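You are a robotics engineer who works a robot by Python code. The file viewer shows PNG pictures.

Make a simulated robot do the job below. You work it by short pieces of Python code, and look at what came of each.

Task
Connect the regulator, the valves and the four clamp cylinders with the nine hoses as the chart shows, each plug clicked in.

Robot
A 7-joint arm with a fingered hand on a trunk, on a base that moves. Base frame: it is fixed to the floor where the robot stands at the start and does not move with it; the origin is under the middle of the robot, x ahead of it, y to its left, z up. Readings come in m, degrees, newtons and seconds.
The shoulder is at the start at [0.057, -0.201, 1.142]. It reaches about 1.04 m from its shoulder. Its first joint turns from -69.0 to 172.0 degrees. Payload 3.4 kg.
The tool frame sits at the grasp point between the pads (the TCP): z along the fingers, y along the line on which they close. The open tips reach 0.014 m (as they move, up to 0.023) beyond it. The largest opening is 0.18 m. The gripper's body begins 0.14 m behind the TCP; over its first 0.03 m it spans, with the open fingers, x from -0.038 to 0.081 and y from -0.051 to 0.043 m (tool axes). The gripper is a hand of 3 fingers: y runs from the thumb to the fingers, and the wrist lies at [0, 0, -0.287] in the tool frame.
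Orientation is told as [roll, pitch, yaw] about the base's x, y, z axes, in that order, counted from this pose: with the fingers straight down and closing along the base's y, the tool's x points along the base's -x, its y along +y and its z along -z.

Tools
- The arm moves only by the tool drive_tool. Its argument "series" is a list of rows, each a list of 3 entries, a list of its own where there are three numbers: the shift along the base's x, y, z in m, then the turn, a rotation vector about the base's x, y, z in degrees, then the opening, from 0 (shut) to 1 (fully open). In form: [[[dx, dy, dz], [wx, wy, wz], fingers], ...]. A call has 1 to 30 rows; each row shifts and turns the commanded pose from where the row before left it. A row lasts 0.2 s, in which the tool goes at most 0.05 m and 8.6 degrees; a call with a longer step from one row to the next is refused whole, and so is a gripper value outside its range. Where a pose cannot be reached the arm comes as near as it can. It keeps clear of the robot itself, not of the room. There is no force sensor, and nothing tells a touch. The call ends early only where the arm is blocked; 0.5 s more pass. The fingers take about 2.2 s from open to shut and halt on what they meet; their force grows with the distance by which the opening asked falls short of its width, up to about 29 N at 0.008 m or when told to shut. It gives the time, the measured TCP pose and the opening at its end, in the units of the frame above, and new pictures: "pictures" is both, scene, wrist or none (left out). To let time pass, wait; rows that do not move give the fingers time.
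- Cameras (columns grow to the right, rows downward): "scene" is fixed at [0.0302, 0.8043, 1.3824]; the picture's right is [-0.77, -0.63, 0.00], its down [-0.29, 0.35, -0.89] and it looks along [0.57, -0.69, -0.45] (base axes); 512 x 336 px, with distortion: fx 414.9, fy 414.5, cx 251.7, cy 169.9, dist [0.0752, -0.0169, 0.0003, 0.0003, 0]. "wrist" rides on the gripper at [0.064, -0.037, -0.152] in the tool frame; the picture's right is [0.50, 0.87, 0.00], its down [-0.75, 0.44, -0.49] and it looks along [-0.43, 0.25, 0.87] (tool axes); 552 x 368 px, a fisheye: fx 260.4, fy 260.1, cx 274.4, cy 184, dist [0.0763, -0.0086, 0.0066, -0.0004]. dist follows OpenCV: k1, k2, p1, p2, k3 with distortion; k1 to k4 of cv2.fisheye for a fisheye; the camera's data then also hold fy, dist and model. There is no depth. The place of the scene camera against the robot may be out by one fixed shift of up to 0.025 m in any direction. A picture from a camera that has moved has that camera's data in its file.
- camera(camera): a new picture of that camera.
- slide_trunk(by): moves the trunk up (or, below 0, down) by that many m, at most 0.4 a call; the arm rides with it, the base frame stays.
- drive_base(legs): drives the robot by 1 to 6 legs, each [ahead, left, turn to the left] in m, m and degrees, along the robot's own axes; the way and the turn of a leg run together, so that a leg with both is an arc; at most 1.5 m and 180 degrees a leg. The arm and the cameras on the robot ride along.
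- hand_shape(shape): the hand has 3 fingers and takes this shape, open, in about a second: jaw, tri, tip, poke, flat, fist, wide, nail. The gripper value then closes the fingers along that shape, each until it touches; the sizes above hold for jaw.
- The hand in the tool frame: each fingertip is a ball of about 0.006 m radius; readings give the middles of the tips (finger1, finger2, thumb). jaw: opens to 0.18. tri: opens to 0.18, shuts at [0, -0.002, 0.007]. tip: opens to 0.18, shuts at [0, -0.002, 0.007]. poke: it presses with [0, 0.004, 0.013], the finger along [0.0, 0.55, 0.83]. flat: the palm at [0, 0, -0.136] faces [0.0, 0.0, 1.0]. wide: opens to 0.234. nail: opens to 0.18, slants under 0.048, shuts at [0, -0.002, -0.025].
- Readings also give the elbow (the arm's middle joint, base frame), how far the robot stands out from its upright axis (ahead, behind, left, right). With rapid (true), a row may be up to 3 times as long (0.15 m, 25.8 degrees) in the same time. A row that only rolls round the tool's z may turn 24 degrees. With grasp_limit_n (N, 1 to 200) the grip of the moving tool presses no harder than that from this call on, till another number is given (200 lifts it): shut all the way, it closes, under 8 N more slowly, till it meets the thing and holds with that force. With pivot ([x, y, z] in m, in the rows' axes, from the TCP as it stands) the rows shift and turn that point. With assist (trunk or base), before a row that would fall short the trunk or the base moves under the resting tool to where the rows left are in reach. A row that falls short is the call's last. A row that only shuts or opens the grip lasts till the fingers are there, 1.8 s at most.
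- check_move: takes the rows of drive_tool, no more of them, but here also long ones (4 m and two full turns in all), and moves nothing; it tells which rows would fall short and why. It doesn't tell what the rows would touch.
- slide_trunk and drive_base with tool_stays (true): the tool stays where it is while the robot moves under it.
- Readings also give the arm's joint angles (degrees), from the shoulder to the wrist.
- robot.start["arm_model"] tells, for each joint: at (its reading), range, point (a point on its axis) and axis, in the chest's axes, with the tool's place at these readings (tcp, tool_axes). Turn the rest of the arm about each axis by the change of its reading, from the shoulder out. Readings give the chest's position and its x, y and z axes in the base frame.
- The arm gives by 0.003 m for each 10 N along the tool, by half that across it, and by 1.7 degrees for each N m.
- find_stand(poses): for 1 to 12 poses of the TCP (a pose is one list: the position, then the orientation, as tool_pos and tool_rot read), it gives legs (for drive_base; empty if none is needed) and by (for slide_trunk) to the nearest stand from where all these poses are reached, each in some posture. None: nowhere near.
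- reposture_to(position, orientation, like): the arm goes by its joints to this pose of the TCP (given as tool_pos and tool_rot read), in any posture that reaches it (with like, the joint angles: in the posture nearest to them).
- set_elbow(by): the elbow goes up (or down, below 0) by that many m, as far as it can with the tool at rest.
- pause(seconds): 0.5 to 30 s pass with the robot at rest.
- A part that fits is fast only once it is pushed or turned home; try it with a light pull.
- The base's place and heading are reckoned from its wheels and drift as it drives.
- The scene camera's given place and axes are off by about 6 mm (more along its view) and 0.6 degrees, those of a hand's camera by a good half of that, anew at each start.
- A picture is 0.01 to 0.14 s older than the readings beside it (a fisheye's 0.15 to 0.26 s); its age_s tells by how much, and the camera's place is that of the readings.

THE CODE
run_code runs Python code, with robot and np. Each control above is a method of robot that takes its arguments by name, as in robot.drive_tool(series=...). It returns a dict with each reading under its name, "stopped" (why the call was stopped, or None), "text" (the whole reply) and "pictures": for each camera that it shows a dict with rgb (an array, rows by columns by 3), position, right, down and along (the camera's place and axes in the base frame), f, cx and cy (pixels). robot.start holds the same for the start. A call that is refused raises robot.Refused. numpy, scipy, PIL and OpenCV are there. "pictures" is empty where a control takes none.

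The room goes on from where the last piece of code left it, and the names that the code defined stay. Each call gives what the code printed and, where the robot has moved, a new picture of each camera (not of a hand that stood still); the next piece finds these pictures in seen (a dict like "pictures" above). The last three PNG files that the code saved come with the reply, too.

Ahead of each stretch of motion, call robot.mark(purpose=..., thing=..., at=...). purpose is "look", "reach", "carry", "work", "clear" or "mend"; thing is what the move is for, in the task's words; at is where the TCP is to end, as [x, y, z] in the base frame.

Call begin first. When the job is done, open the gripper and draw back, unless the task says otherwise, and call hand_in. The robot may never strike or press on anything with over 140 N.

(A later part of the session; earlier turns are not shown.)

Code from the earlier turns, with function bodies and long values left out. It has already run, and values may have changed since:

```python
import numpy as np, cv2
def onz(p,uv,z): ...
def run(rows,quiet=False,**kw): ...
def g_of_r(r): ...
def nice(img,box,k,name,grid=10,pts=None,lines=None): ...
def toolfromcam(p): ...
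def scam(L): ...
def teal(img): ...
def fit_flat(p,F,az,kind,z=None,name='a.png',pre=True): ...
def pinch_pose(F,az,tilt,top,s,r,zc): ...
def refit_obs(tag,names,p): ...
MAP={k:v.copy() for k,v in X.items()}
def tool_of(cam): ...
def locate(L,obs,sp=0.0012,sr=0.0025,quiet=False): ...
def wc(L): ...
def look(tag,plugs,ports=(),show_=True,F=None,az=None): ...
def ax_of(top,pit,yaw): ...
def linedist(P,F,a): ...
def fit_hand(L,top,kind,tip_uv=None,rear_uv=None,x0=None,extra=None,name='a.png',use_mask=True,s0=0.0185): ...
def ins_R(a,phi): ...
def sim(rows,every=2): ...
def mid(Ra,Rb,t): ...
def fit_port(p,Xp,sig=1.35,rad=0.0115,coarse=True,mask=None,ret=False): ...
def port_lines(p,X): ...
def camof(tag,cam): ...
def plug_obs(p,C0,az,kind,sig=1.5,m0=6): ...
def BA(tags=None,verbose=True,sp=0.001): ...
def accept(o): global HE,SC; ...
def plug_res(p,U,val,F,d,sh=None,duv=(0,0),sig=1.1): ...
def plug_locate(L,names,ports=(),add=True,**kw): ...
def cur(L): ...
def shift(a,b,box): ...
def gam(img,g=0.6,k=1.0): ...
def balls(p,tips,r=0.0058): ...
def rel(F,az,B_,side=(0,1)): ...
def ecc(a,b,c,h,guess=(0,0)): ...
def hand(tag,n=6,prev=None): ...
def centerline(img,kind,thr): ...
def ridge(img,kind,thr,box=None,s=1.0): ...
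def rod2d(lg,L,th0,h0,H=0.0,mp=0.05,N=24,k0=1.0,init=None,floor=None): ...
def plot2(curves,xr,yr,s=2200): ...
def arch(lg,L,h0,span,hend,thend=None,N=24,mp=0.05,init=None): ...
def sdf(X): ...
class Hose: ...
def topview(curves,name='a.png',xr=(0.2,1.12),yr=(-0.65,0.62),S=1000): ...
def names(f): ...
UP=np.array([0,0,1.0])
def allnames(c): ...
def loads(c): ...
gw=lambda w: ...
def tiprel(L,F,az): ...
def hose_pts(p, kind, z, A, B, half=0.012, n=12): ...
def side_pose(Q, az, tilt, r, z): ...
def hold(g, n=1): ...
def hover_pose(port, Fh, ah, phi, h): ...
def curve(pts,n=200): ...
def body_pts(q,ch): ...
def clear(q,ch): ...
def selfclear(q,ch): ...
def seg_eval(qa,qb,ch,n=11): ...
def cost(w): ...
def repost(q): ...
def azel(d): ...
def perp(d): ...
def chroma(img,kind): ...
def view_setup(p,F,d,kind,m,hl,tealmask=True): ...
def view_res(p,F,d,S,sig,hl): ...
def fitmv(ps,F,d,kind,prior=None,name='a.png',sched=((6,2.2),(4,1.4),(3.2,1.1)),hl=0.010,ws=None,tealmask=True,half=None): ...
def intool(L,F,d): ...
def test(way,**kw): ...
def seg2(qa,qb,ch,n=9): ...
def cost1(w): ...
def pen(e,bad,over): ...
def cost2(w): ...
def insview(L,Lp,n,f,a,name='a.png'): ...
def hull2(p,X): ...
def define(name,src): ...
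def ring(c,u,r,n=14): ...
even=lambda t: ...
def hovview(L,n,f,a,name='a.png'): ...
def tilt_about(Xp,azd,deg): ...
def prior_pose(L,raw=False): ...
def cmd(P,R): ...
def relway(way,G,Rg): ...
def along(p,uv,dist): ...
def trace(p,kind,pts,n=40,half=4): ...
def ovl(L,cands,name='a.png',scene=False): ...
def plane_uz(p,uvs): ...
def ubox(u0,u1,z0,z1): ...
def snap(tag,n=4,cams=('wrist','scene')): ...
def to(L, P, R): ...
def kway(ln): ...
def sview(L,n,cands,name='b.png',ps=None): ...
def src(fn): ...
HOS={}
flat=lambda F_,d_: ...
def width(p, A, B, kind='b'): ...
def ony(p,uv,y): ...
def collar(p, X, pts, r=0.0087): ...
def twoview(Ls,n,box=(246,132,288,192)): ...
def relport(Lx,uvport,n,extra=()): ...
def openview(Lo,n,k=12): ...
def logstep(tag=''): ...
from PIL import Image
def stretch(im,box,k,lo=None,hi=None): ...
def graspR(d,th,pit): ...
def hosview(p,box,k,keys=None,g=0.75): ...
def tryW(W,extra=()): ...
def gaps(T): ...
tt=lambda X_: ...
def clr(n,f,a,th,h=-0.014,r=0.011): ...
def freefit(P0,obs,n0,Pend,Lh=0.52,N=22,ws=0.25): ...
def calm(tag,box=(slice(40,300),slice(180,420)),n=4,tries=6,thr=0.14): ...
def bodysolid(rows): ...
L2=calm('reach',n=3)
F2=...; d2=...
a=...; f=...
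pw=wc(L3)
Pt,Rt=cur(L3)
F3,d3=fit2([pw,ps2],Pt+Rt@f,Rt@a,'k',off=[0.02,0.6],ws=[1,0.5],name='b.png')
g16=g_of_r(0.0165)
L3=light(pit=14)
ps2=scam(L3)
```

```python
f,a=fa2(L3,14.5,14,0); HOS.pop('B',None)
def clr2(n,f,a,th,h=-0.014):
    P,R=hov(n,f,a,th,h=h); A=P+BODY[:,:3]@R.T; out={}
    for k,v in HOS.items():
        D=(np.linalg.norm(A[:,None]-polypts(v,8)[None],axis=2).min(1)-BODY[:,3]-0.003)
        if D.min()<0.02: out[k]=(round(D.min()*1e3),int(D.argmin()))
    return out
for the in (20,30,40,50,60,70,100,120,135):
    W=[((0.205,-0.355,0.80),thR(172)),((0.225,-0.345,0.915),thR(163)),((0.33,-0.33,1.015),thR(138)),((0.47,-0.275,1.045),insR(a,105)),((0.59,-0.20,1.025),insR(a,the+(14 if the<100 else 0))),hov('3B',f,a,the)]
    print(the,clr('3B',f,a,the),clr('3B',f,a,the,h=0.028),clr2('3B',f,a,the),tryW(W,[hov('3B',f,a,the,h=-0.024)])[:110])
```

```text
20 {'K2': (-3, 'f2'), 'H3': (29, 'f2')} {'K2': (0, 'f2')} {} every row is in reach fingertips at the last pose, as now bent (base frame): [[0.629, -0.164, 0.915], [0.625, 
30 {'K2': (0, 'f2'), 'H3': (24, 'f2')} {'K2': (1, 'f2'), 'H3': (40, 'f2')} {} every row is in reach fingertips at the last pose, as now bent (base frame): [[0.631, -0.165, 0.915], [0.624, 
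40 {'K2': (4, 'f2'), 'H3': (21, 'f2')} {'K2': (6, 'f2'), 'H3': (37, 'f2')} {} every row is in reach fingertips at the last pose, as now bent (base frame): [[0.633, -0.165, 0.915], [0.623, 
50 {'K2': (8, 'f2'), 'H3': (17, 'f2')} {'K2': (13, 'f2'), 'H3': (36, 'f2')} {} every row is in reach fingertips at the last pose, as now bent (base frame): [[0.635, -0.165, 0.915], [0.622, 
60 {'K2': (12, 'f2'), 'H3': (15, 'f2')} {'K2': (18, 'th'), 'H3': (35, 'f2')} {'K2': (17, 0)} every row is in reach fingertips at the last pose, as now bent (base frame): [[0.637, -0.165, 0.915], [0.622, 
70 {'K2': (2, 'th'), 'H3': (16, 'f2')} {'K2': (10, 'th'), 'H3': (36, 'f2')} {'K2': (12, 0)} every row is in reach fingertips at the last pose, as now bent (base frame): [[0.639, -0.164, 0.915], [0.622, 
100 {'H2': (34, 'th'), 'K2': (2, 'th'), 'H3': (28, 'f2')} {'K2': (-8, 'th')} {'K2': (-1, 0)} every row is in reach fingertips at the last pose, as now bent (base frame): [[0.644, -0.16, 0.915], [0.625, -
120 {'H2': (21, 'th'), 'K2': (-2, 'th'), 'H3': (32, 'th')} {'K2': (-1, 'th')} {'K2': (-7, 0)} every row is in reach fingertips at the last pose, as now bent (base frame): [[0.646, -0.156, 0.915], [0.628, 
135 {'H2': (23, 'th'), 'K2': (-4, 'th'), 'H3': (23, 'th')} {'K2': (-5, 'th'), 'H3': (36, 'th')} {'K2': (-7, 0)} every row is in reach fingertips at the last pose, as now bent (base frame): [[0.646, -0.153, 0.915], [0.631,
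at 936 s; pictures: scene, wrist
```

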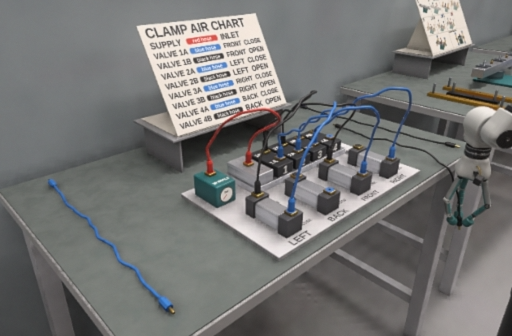

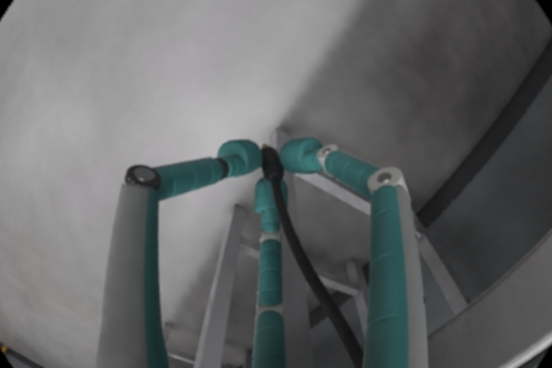

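```python
the=58
W=[((0.203,-0.355,0.80),thR(172)),((0.225,-0.345,0.915),thR(163)),((0.33,-0.33,1.015),thR(138)),((0.47,-0.275,1.045),insR(a,103)),((0.595,-0.20,1.025),insR(a,the+12)),hov('3B',f,a,the)]
way=[cmd(np.array(P,float),R)+(0,) for P,R in W]; rows=prep(way,box=3,v=0.04); bs=bodysolid(rows); print(bs)
pc=np.array(pathclear(rows,allh())); assert pc.min()>3 and bs.min()>5
robot.mark(purpose='carry',thing='black plug for VALVE 3B',at=cmd(*W[-1])[0].round(3).tolist())
run(hold(0,2),grasp_limit_n=13); print(spiral())
okk=carry([W],'black plug for VALVE 3B',box=3,v=0.04)
run(hold(0,1),grasp_limit_n=5); print(okk,spiral())
L4=still('hov3B',n=3); aloc(L4,skip=('3B',))
Image.fromarray(np.hstack([cv2.resize(gam(wc(L4)['rgb'],0.7,1.1),(828,552)),nice(gam(scam(L4)['rgb'],0.75,1.1),(250,50,430,188),4,None,20)])).save('b.png')
ovl2(L4,[fa2(L4,12,14,0),fa2(L4,15,14,0)],k=10,g=0.5,gain=1.4)
```

```text
23 every row is in reach
fingertips at the last pose, as now bent (base frame): [[0.637, -0.165, 0.967], [0.622, -0.153, 0.967], [0.638, -0.142, 0.962]]
hose  [205 202 197 191 181 168 155 138 123 114 114 107  84  69  72  93  96  82  62  41  30  25  22  19]
solid [ 29  29  28  31  36  40  53  66  86 111 136 145 143 138 135 132 126 118 110 101  86  69  57  54]
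body  [162 162 163 165 167 165 151 134 114  97  93  94  99 109 111 117 125 116 101  85  69  56  50  49]
[ 12  15  26  50  82 115 149 179 206 218 230 239 243 242 242 242 241 233 198 163 131 108  95  91]
t 936.6 stopped None pos [0.2095, -0.361, 0.701] rot [-0.5, -0.5, -96.9] w 0.0139 | err mm [-2.4 -1.3 -2.1] deg [ 0.12  0.14 -0.  ]
   q [29.8, 80.4, -97.0, 98.9, 53.1, -29.6, 48.5] elbow [0.0359, -0.3823, 1.3126] tip r [12.4  8.5 13. ] z [7.7 4.8 7. ]
tips r [12.4  8.5 13. ] az off [ 3. -0.  0.]
t 941.6 stopped None pos [0.6329, -0.1525, 0.9707] rot [14.1, -0.3, 147.7] w 0.0139 | err mm [-1.5 -1.6 -2.9] deg [ 0.07  0.31 -0.39]
   q [65.6, 30.6, -67.9, 64.1, 60.5, -101.2, 151.2] elbow [0.3103, -0.1796, 1.2668] tip r [12.2  6.7 11.7] z [7.1 4.4 5.9]
23 tips r [12.2  6.7 11.7] az off [ 2. -3. -1.]
t 942.6 stopped None pos [0.633, -0.1528, 0.9704] rot [14.2, -0.2, 148.0] w 0.0133 | err mm [-1.4 -1.9 -3.3] deg [-0.06  0.28 -0.09]
   q [65.5, 30.7, -67.8, 64.3, 60.5, -101.1, 151.2] elbow [0.3112, -0.1812, 1.266] tip r [12.2  7.9 13.2] z [7.1 5.5 7. ]
True tips r [12.2  7.9 13.2] az off [ 2. -1. -0.]
located [ 0.6342 -0.1468  0.9723] vs prior [-0.3  0.7  0.8] {'BO': 0.4, 'RO': 0.4, '4A': 0.5, '4B': 1.2}
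at 943 s; pictures: scene, wrist, b.png, a.png
```

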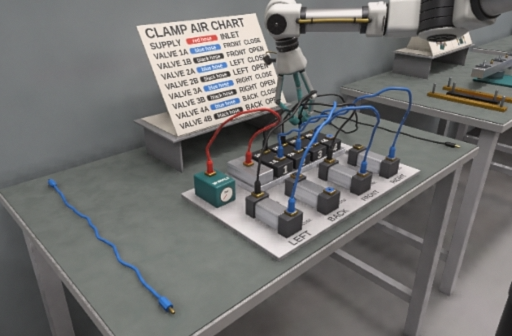

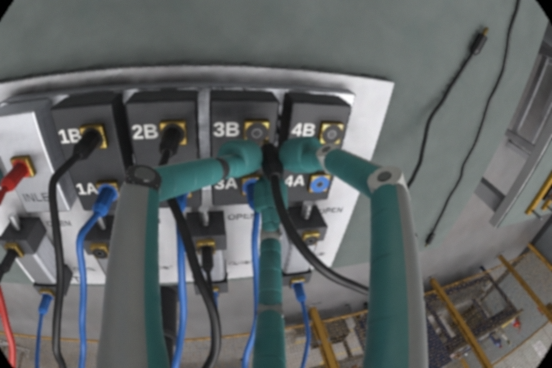

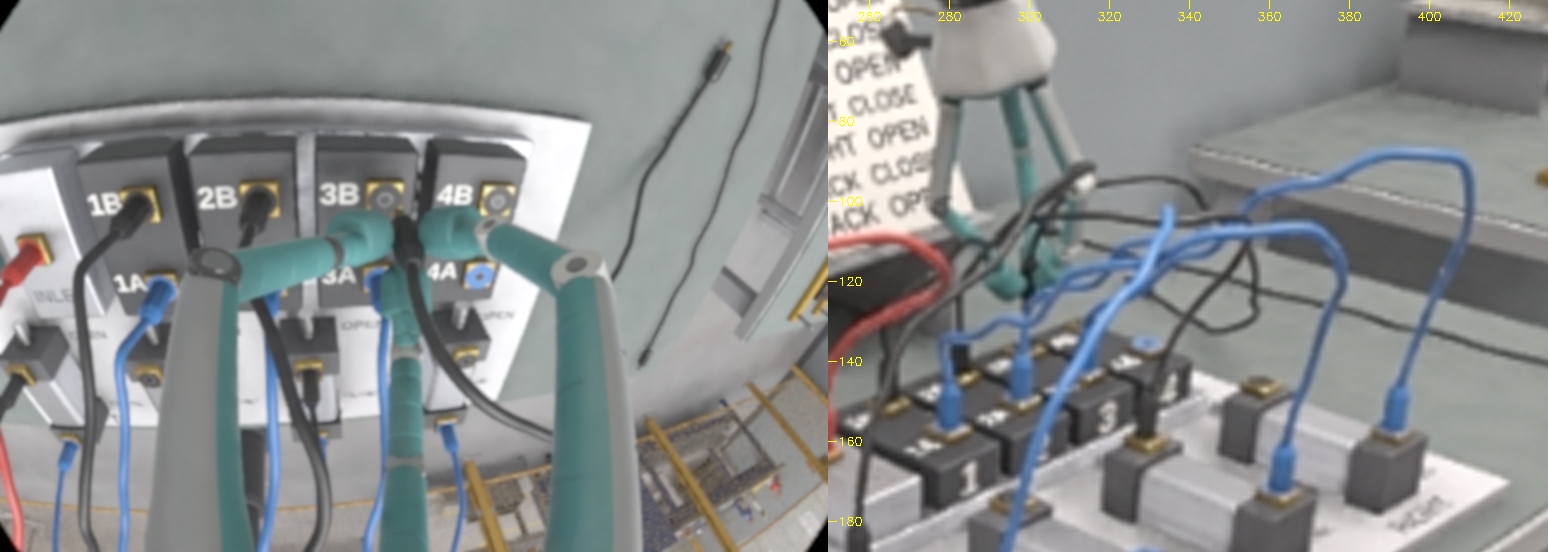

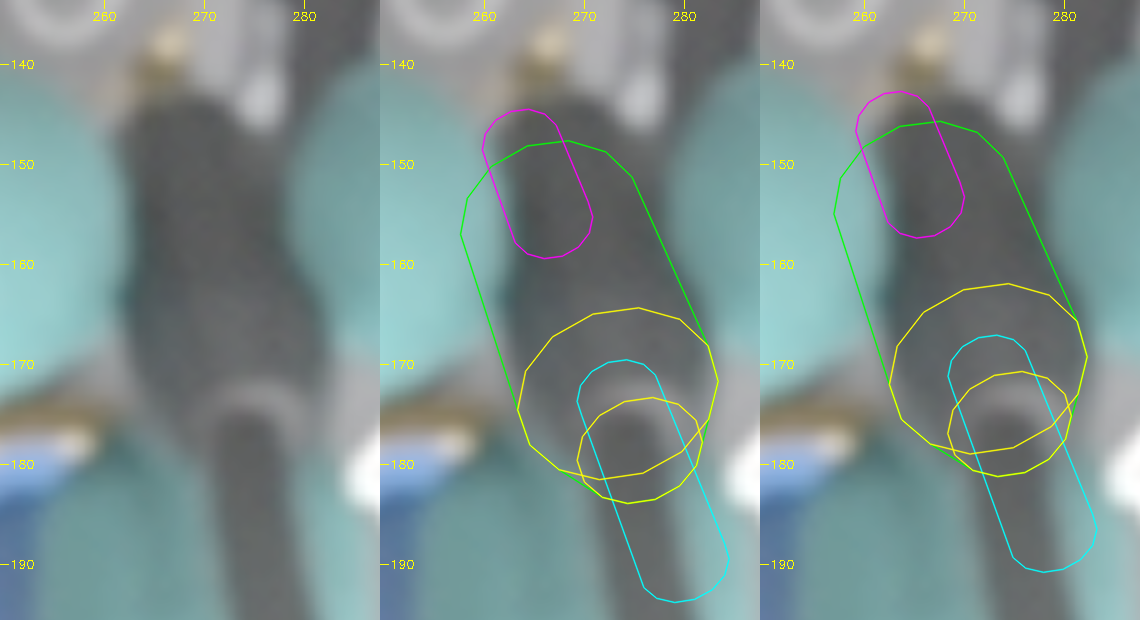

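```python
X=port_seen(L4,'3B'); print(X,(X-MAP['3B'])*1e3)
p=wc(L4); Image.fromarray(np.hstack([nice(gam(p['rgb'],0.5,1.4),(250,128,290,190),14,None,5),nice(gam(p['rgb'],0.9,3.6),(250,128,290,190),14,None,5)])).save('a.png')
sview(L4,'3B',[fa2(L4,15,14,5)])
```

```text
[ 0.63532787 -0.14716801  0.91178857] [-1.57619775  0.22367544  0.        ]
at 943 s; pictures: a.png, b.png
```

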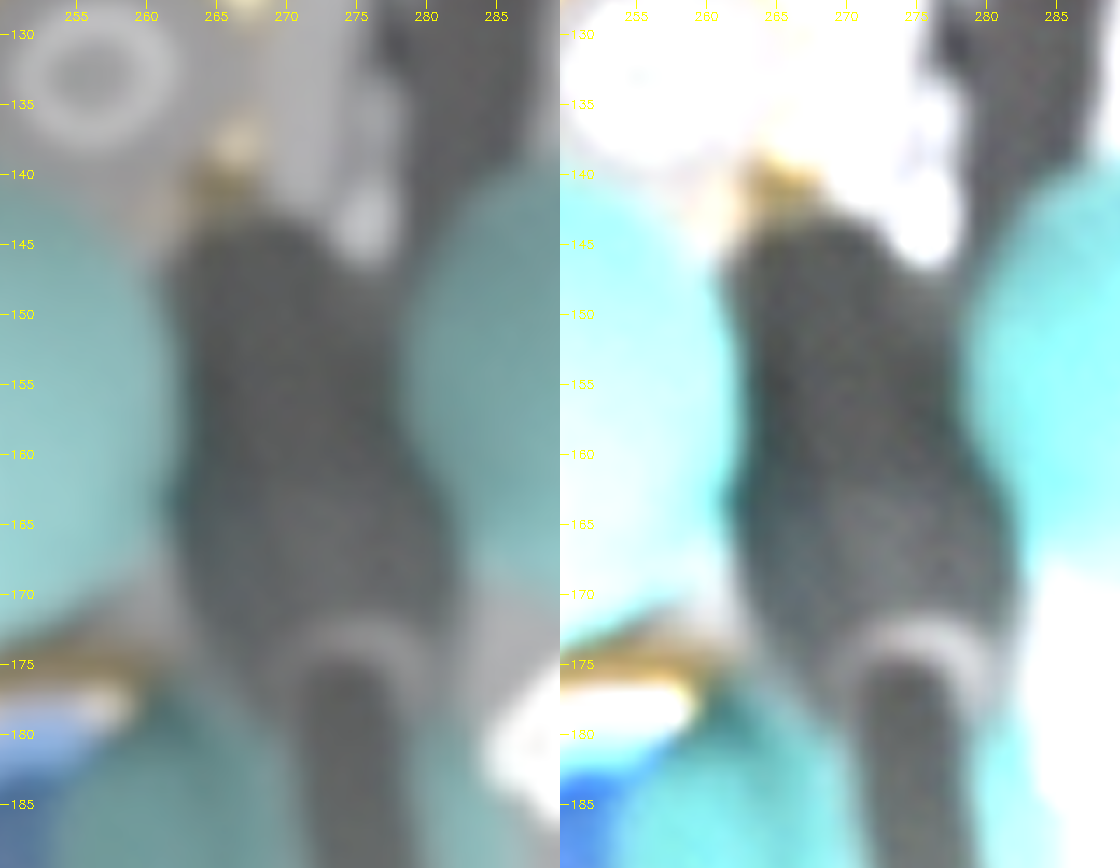

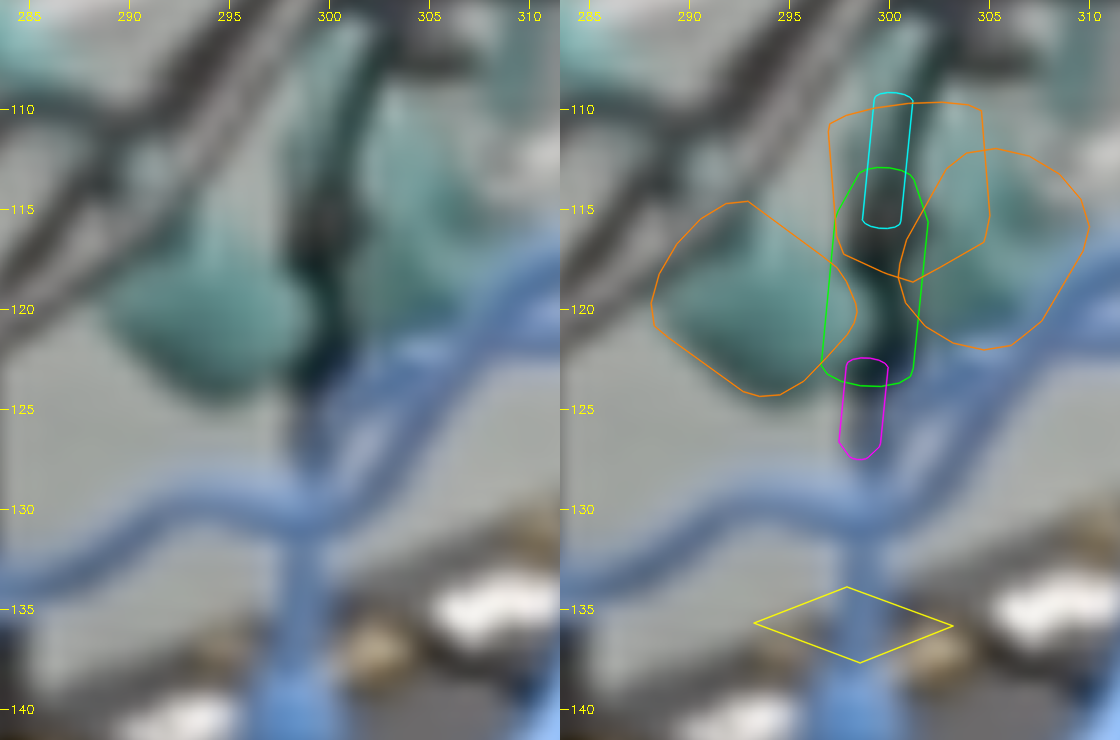

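```python
f,a=edgefit(L4,[(268,143.2),(271.3,144.2),(274,148),(262.3,167),(263.3,172),(282.4,167),(282.3,171)],end=np.array([274.8,177.0]),tip=np.array([264.0,138.8]),x0=(15,14,4))
ovl2(L4,[(f,a)],box=(250,128,290,190),k=11,g=0.55,gain=1.6); sview(L4,'3B',[(f,a)],ps=scam2(L4)); print(a)
```

```text
s 15.7 pitch 15.8 yaw 6.0 off [0.4 0.5] f [ 5.2 -5.7 21. ] res [ 0.6  0.8  0.2  0.1  0.2  0.4 -0.3 -2.3 -0.7 -0.4  0.4 -0.1 -0.1 -0.1 -0.8  0.2]
cap shift [-0.51  1.33] rms 0.30
[ 0.10443846 -0.27054969  0.95702428]
at 943 s; pictures: a.png, b.png
```

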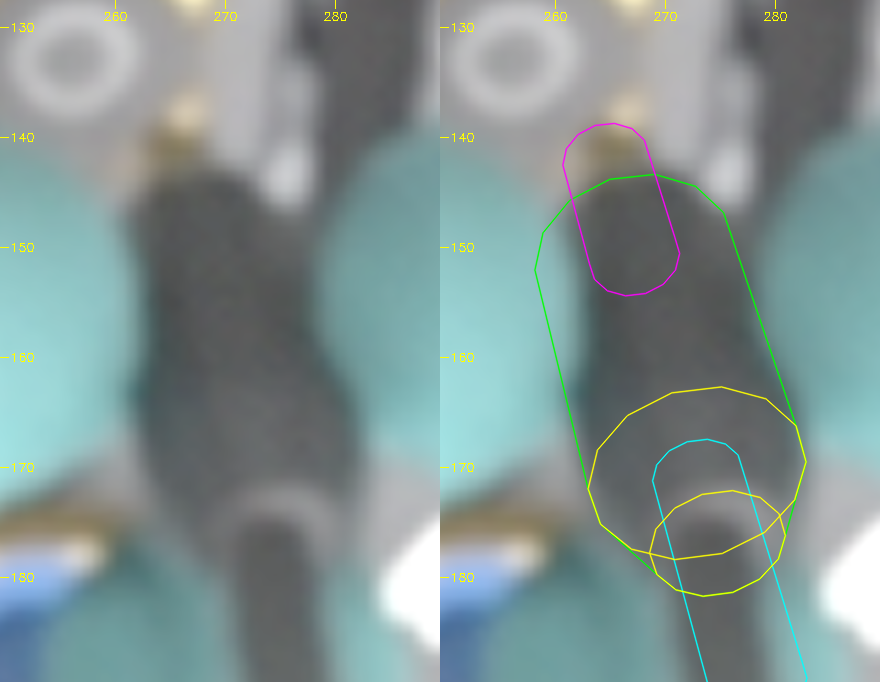

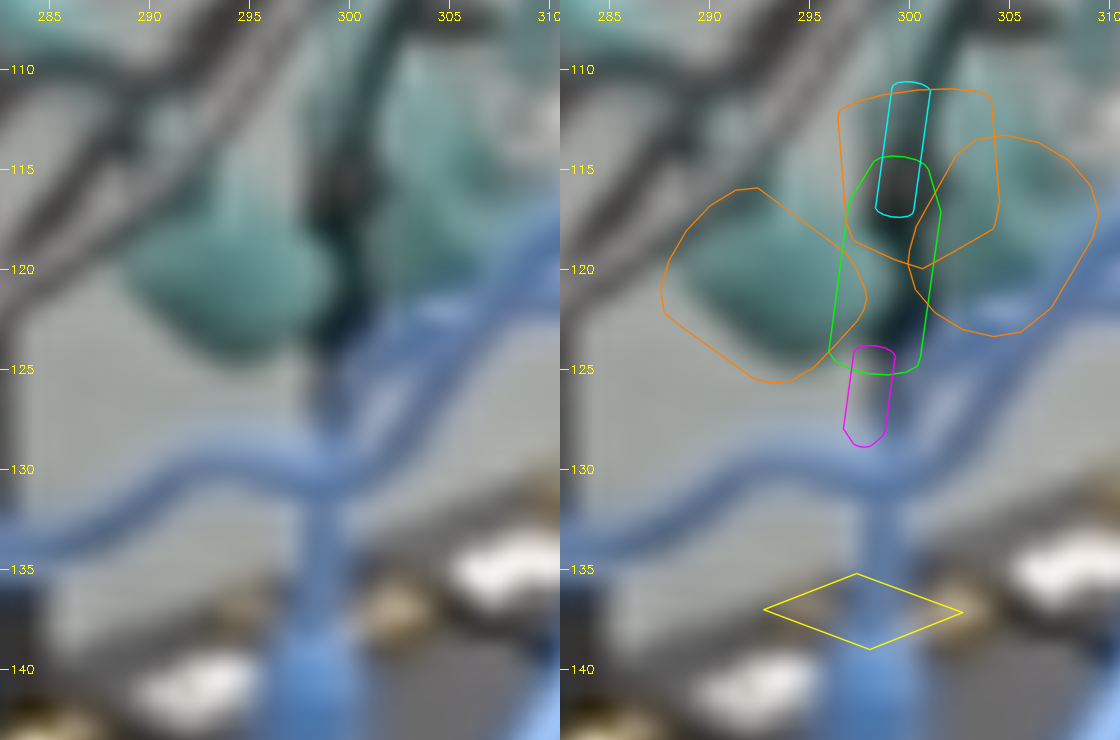

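```python
L5=above(L4,'3B',f,a,X,'black plug into VALVE 3B')
```

```text
t 945.3 stopped None pos [0.6312, -0.1508, 0.954] rot [15.6, -5.6, 147.8] w 0.0134 | err mm [-2.1 -1.2 -1.4] deg [-0.01 -0.13 -0.21]
   q [67.1, 25.2, -68.8, 51.9, 62.5, -101.4, 144.8] elbow [0.3248, -0.1477, 1.2698] tip r [12.2  9.2 13.2] z [7.1 6.4 7. ]
tips r [12.2  9.2 13.2] az off [ 2.  3. -0.]
located [ 0.6332 -0.1434  0.9557] vs prior [1.2 0.9 0.5] {'BO': 0.2, 'RO': 0.4, '4A': 0.5, '4B': 1.3}
above: tip rel port [0.4 2.1 7.7] lean 0.4
at 945 s; pictures: scene, wrist, a.png, b.png
```

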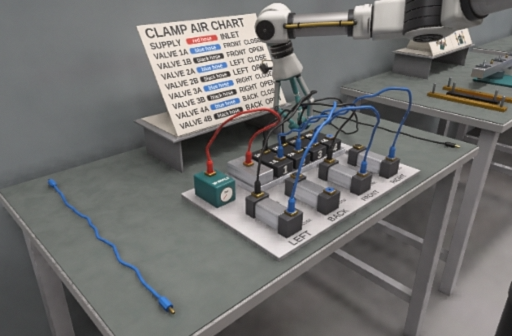

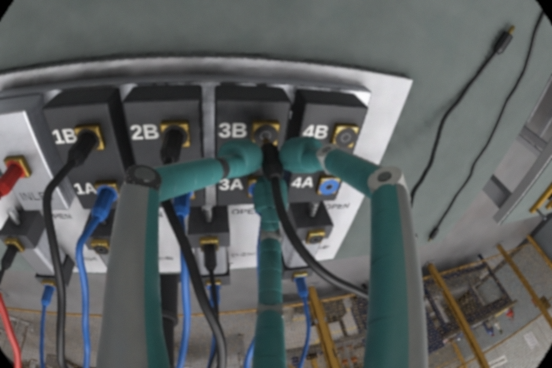

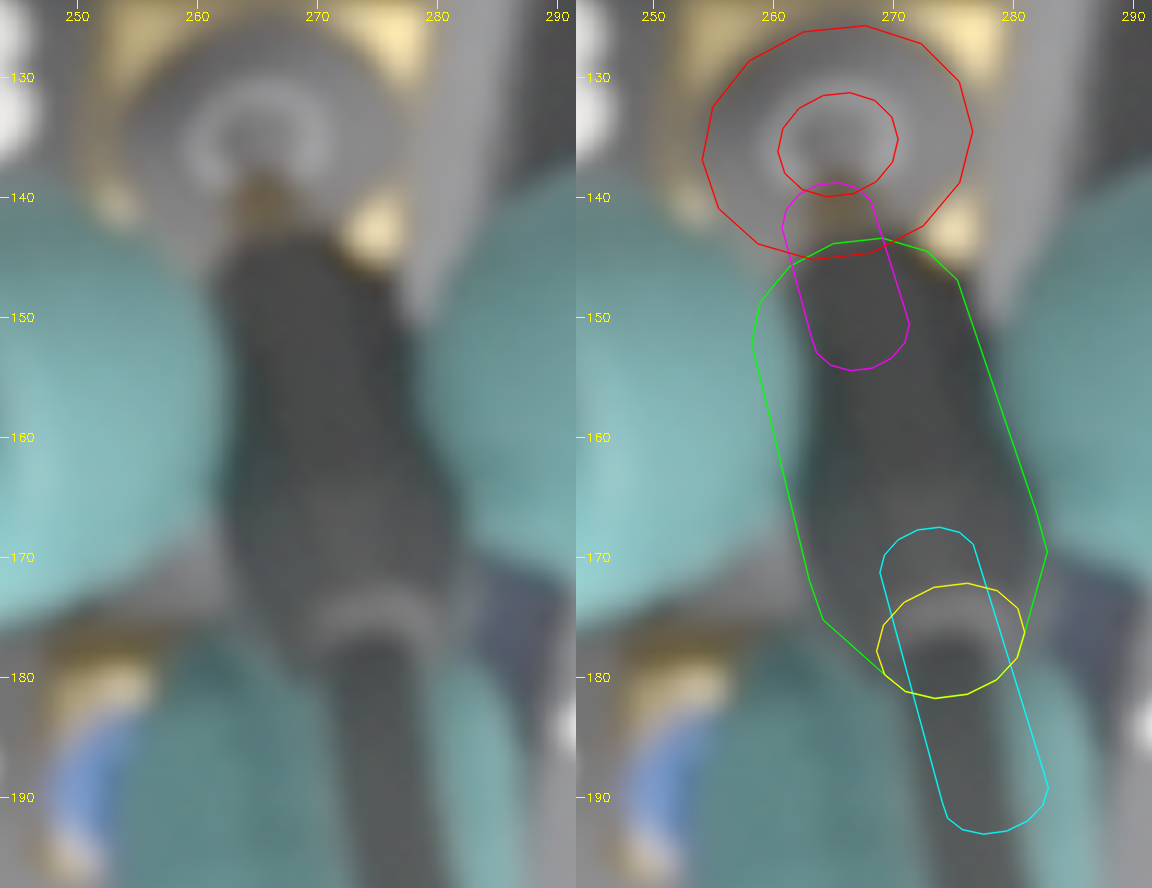

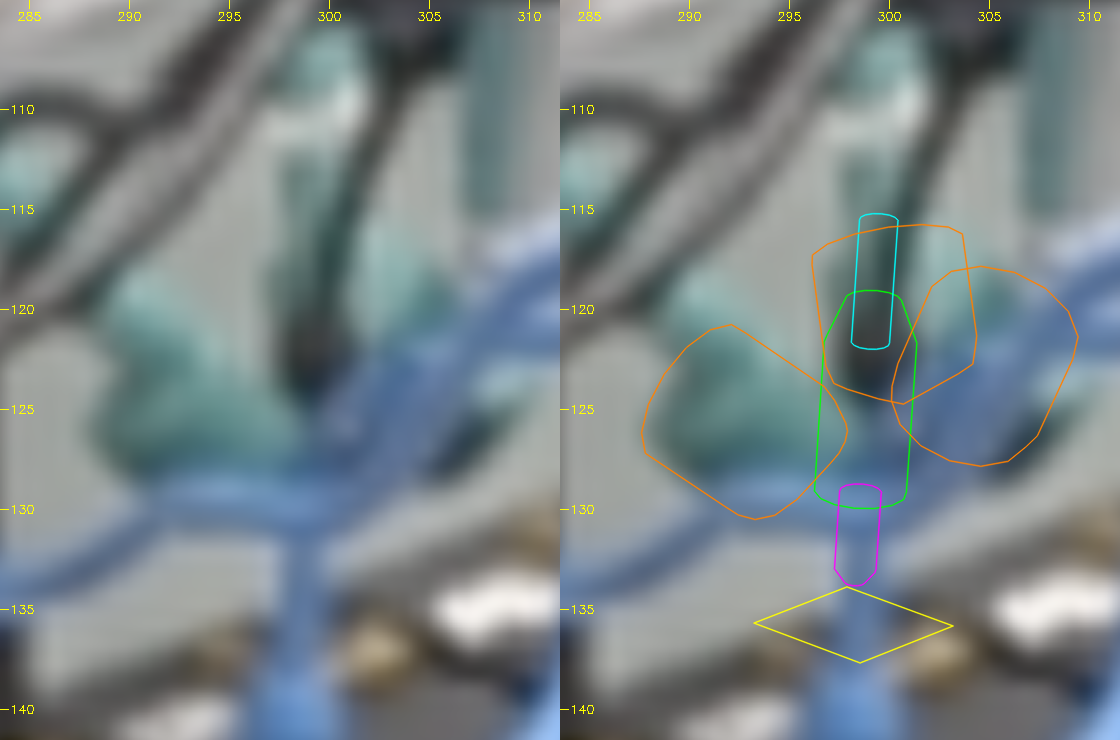

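```python
f,a=edgefit(L5,[(268,143.2),(271.3,144.2),(275.5,148.5),(262.3,167),(263.3,172),(282.4,167),(282.3,171)],end=np.array([275.0,178.0]),tip=np.array([264.9,138.0]),x0=(15.5,15,7))
p=wc(L5); Xn=onz(p,(265.4,135.4),MAP['3B'][2])[0]; print((Xn-INS['X'])*1e3); INS['X']=Xn
L6=land(f,a)
```

```text
s 16.3 pitch 16.4 yaw 8.5 off [0.6 0.8] f [ 5.3 -5.3 21.9] res [ 1.1  1.3  0.2  0.1  0.3  0.4 -0.6 -1.3 -0.4 -0.3  0.6 -0.5 -0.5  0.  -0.7  0.2]
[ 0.18274118 -0.04750885  0.        ]
t 947.3 stopped None pos [0.6303, -0.1532, 0.94] rot [15.8, -5.8, 147.9] w 0.0144 | err mm [-2.5 -2.2 -0.9] deg [-0.08  0.14 -0.09]
   q [66.6, 23.9, -69.2, 48.6, 62.0, -99.8, 143.2] elbow [0.3289, -0.1412, 1.2635] tip r [12.9  8.7 11. ] z [7.5 5.5 6.4]
tips r [12.9  8.7 11. ] az off [ 3.  2. -2.] | err change [-0.4 -1.   0.5]
located [ 0.6307 -0.1465  0.9411] vs prior [-0.7  0.3  0.3] {'RO': 0.6, '4A': 0.5}
tip rel port [-2.1 -1.9 -7.6]
at 947 s; pictures: scene, wrist, a.png, b.png
```

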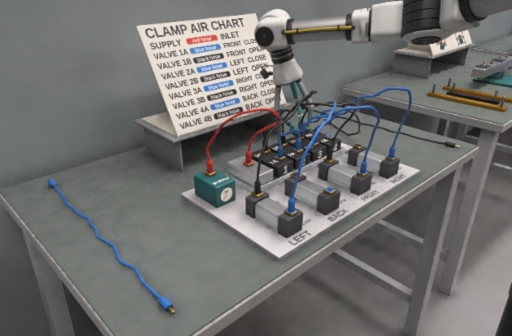

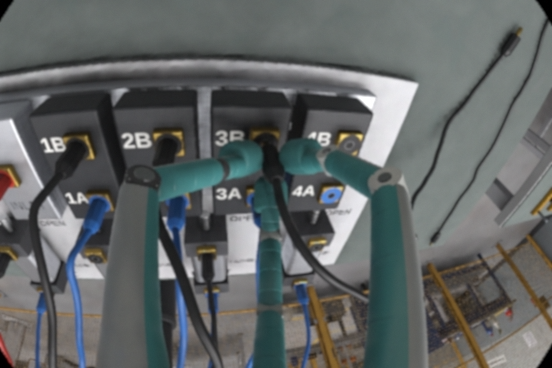

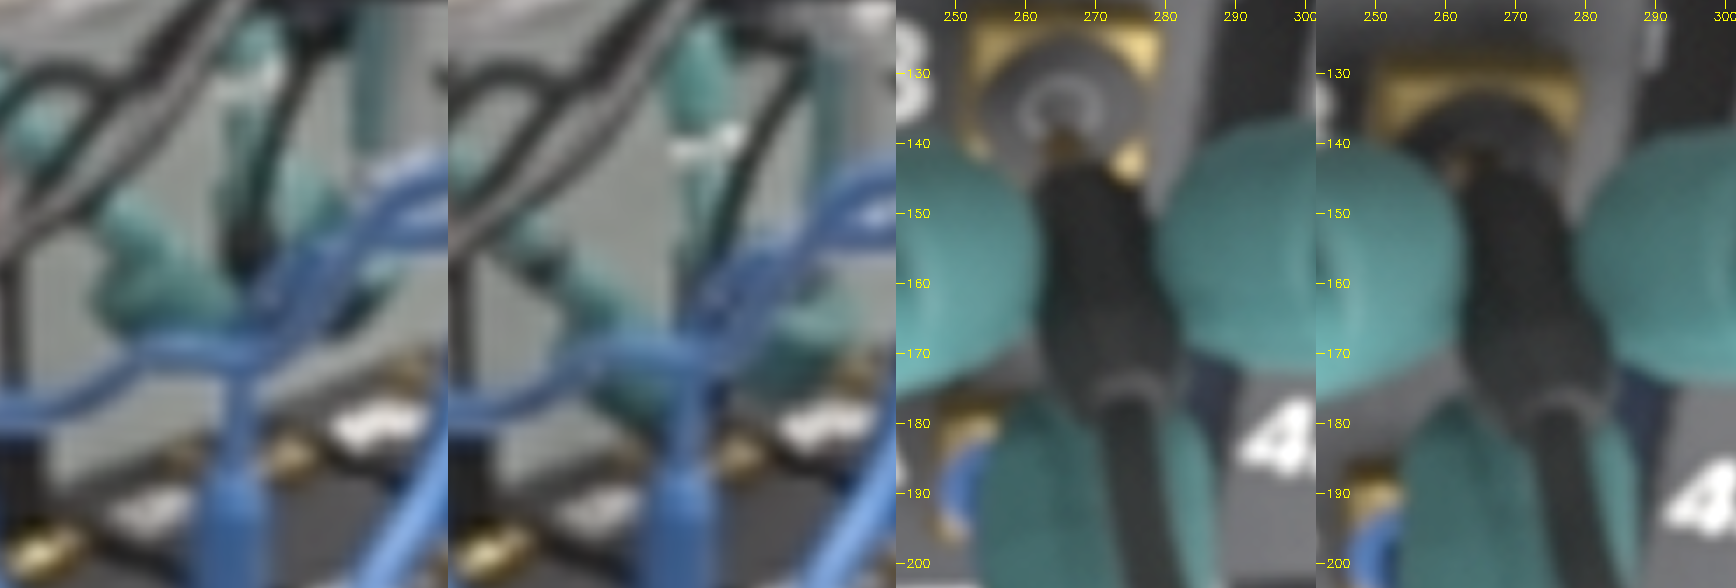

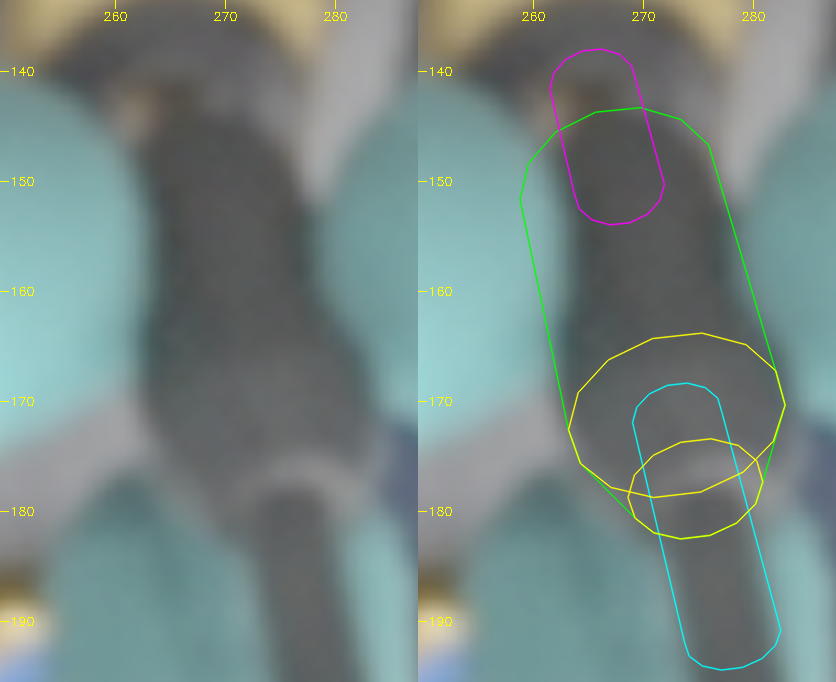

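```python
run([[[0.0012,0.0012,-0.0008],[0,0,0],0]]); press4(extra=0.009,pull=0.0028)
```

```text
t 948.0 stopped None pos [0.6301, -0.1514, 0.9387] rot [15.9, -5.8, 147.7] w 0.0136 | err mm [-3.9 -1.6 -1.4] deg [-0.16  0.2  -0.28]
   q [66.7, 23.5, -69.3, 47.9, 61.9, -99.6, 143.0] elbow [0.3305, -0.1367, 1.2626] tip r [12.9  8.4 11.9] z [7.5 6.5 7.1]
t 949.5 stopped None pos [0.6318, -0.151, 0.9283] rot [15.9, -5.7, 147.7] w 0.0139 | err mm [-2.2 -1.2  2.8] deg [-0.21  0.11 -0.28]
   q [66.4, 22.1, -69.6, 44.8, 61.5, -98.2, 141.8] elbow [0.3337, -0.1308, 1.2606] tip r [11.3  6.7  9.1] z [6.7 5.  5.6]
t 950.7 stopped None pos [0.6313, -0.1505, 0.9305] rot [15.9, -5.8, 147.7] w 0.0123 | err mm [-2.7 -0.7 -2. ] deg [-0.16  0.2  -0.28]
   q [66.2, 22.8, -69.2, 46.6, 61.4, -98.8, 142.6] elbow [0.332, -0.1316, 1.2599] tip r [13.1  7.   9.6] z [7.1 4.5 7. ]
tips r [11.3  6.7  9.1] az off [  0. -11.  -1.] | pressed by [-0.1 -0.   4.2] tip [ -2.   -0.3 -17.1]
tips r [13.1  7.   9.6] az off [ 4. -1.  1.] | pulled by [-0.6  0.5 -0.6] hand rose 2.2 of 7.0 tip [ -0.8   0.  -16.9]
at 951 s; pictures: scene, wrist, a.png, b.png
```

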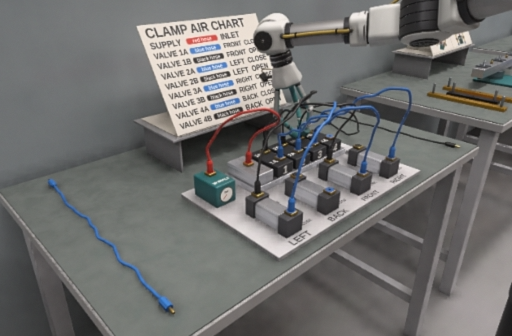

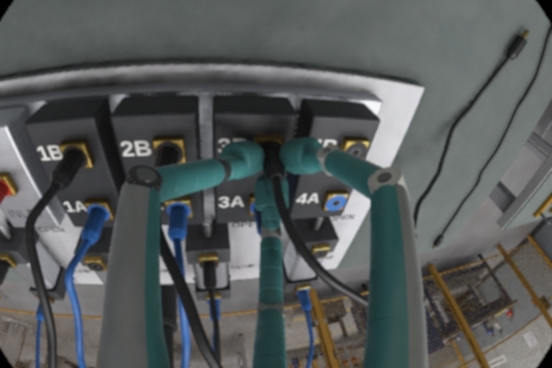

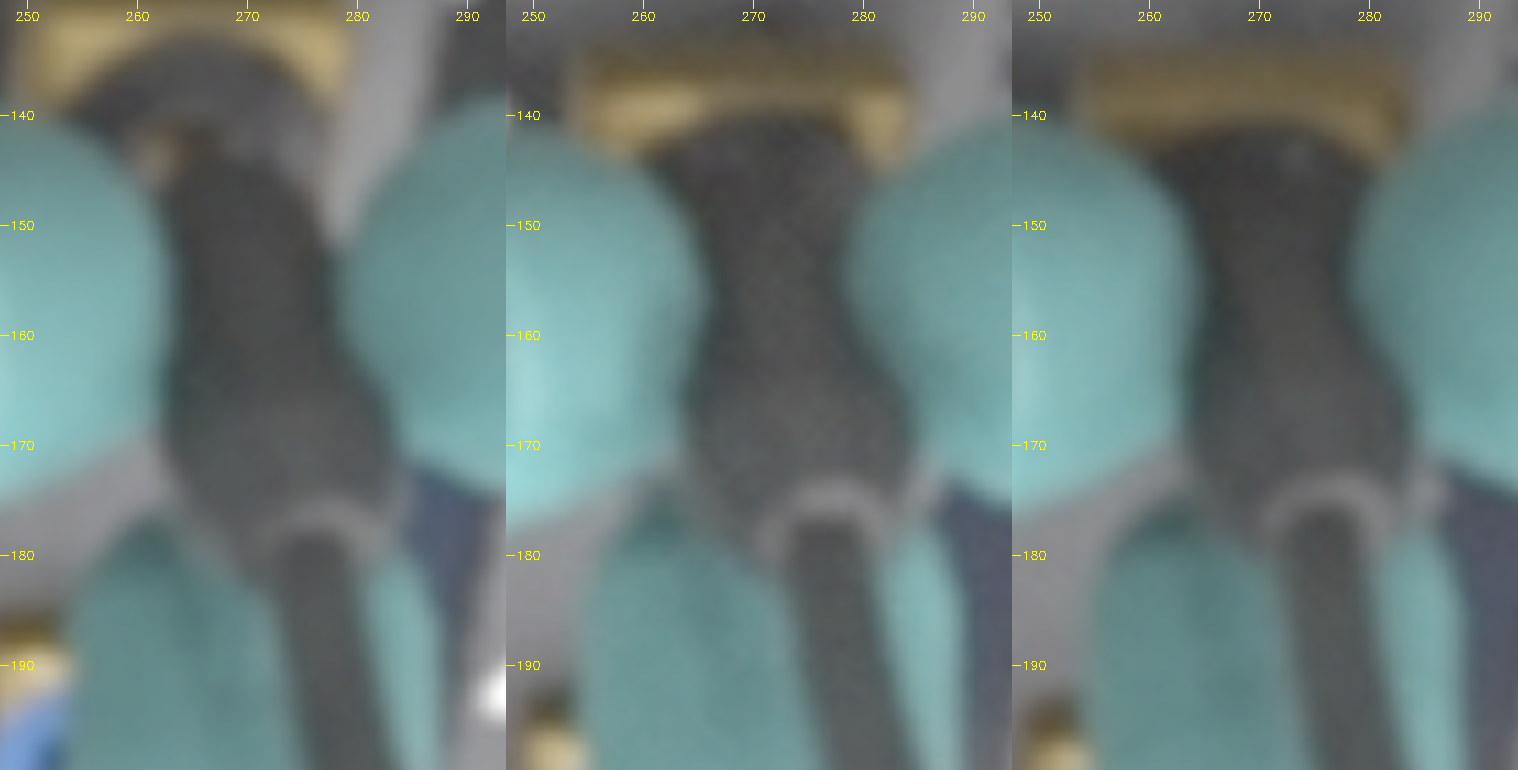

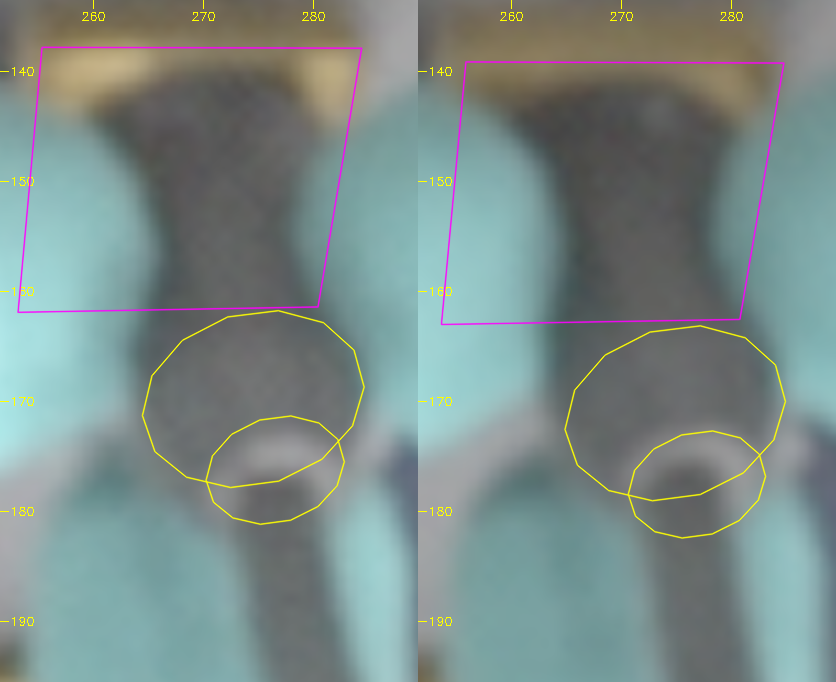

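```python
z1=cur(INS['LL'])[0].copy(); Lb=INS['LL']; pullmore(3.0); aloc(INS['LL'],skip=('3B',)); print('camera: hand moved',((cur(INS['LL'])[0]-z1)*1e3).round(1)); seatview([Lb,INS['LL']],'3B',INS['X'],name='b.png')
```

```text
t 951.7 stopped None pos [0.6316, -0.1519, 0.9316] rot [15.9, -6.0, 147.7] w 0.0131 | err mm [-2.4 -2.1 -3.9] deg [-0.05  0.37 -0.28]
   q [66.3, 22.9, -69.0, 46.8, 61.5, -99.1, 142.6] elbow [0.3309, -0.1338, 1.2622] tip r [13.1  7.  12.2] z [7.1 4.5 5.4]
tips r [13.1  7.  12.2] az off [ 4. -1.  0.] | pulled by [-0.3 -0.9 -2.5] hand rose 1.1 of 3.0
located [ 0.6319 -0.1449  0.9327] vs prior [-0.5  0.4  0.3] {'4A': 0.1}
camera: hand moved [-0.2 -0.3  0.9]
at 952 s; pictures: scene, wrist, a.png, b.png
```

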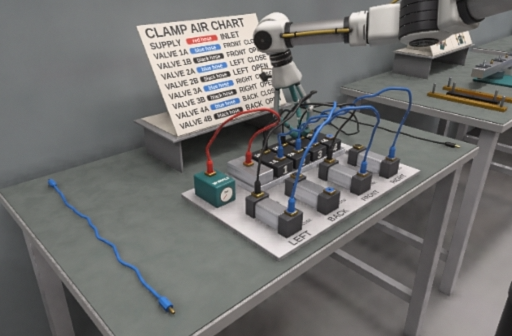

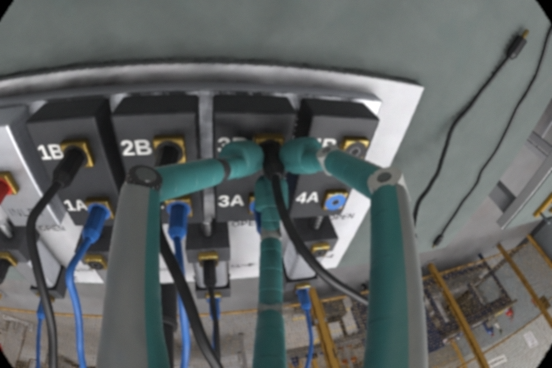

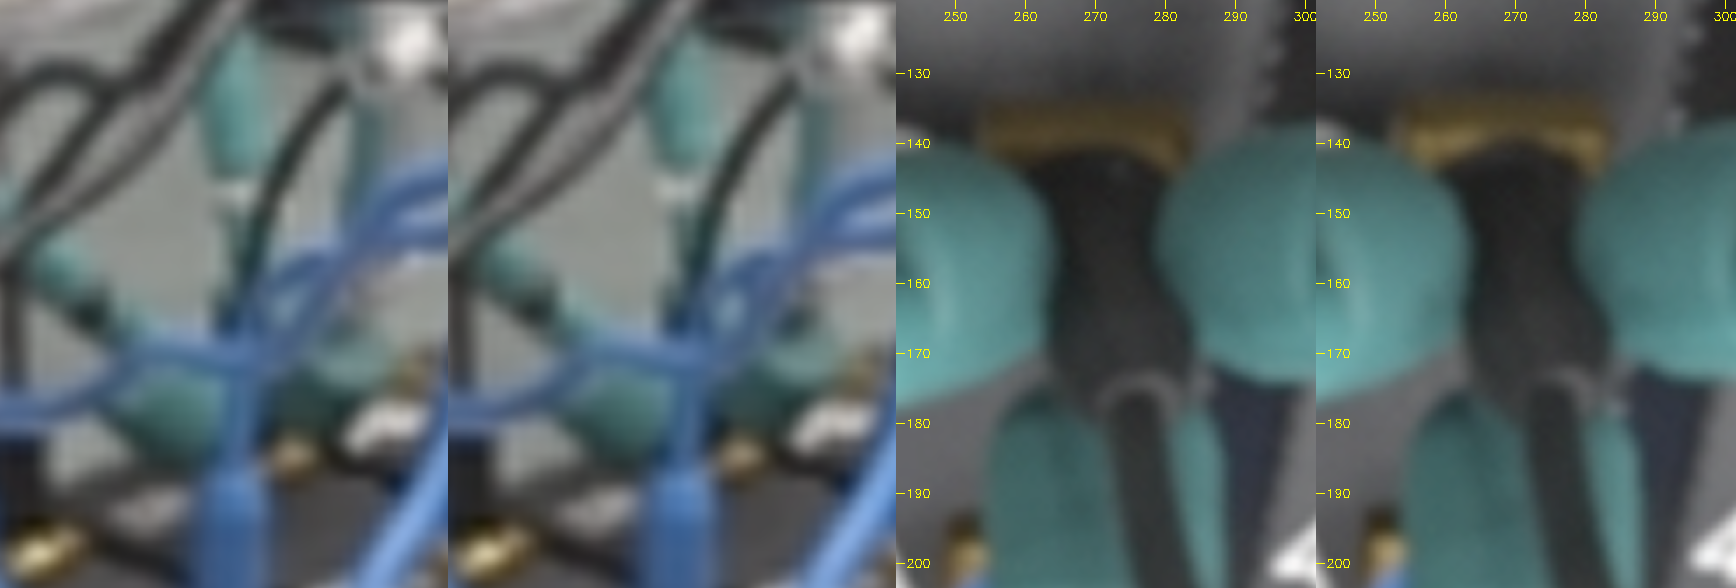

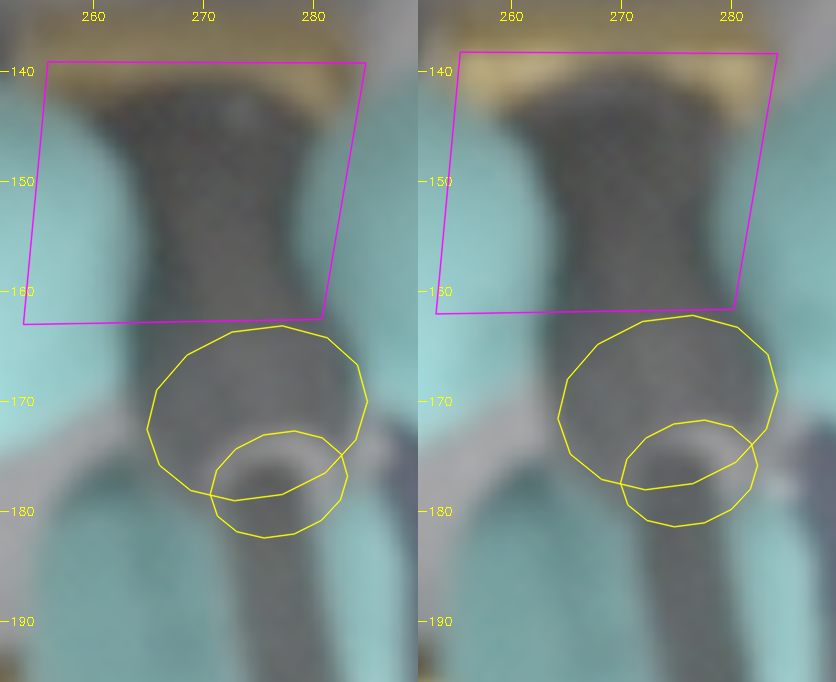

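```python
letgo('k'); L=still('o3B',n=3); aloc(L); pw=wc(L); ps=scam(L)
seatview([L],'3B',INS['X'],name='a.png',g=0.6,gain=1.4)
Image.fromarray(np.hstack([nice(gam(pw['rgb'],0.7,1.1),(250,10,552,330),3,None,20),nice(gam(ps['rgb'],0.7,1.15),(280,70,380,166),10,None,10)])).save('b.png')
```

```text
t 953.3 stopped None pos [0.6319, -0.1501, 0.9305] rot [15.9, -5.9, 147.8] w 0.0334 | err mm [-2.1 -0.3 -2.5] deg [-0.11  0.28 -0.18]
   q [66.2, 22.7, -69.0, 46.7, 61.4, -99.0, 142.6] elbow [0.3308, -0.1297, 1.2626] tip r [22.5 22.  22.3] z [6.9 7.6 6.8]
located [ 0.6324 -0.1435  0.932 ] vs prior [-0.7  1.   0.3] {'4A': 0.1}
at 953 s; pictures: scene, wrist, a.png, b.png
```

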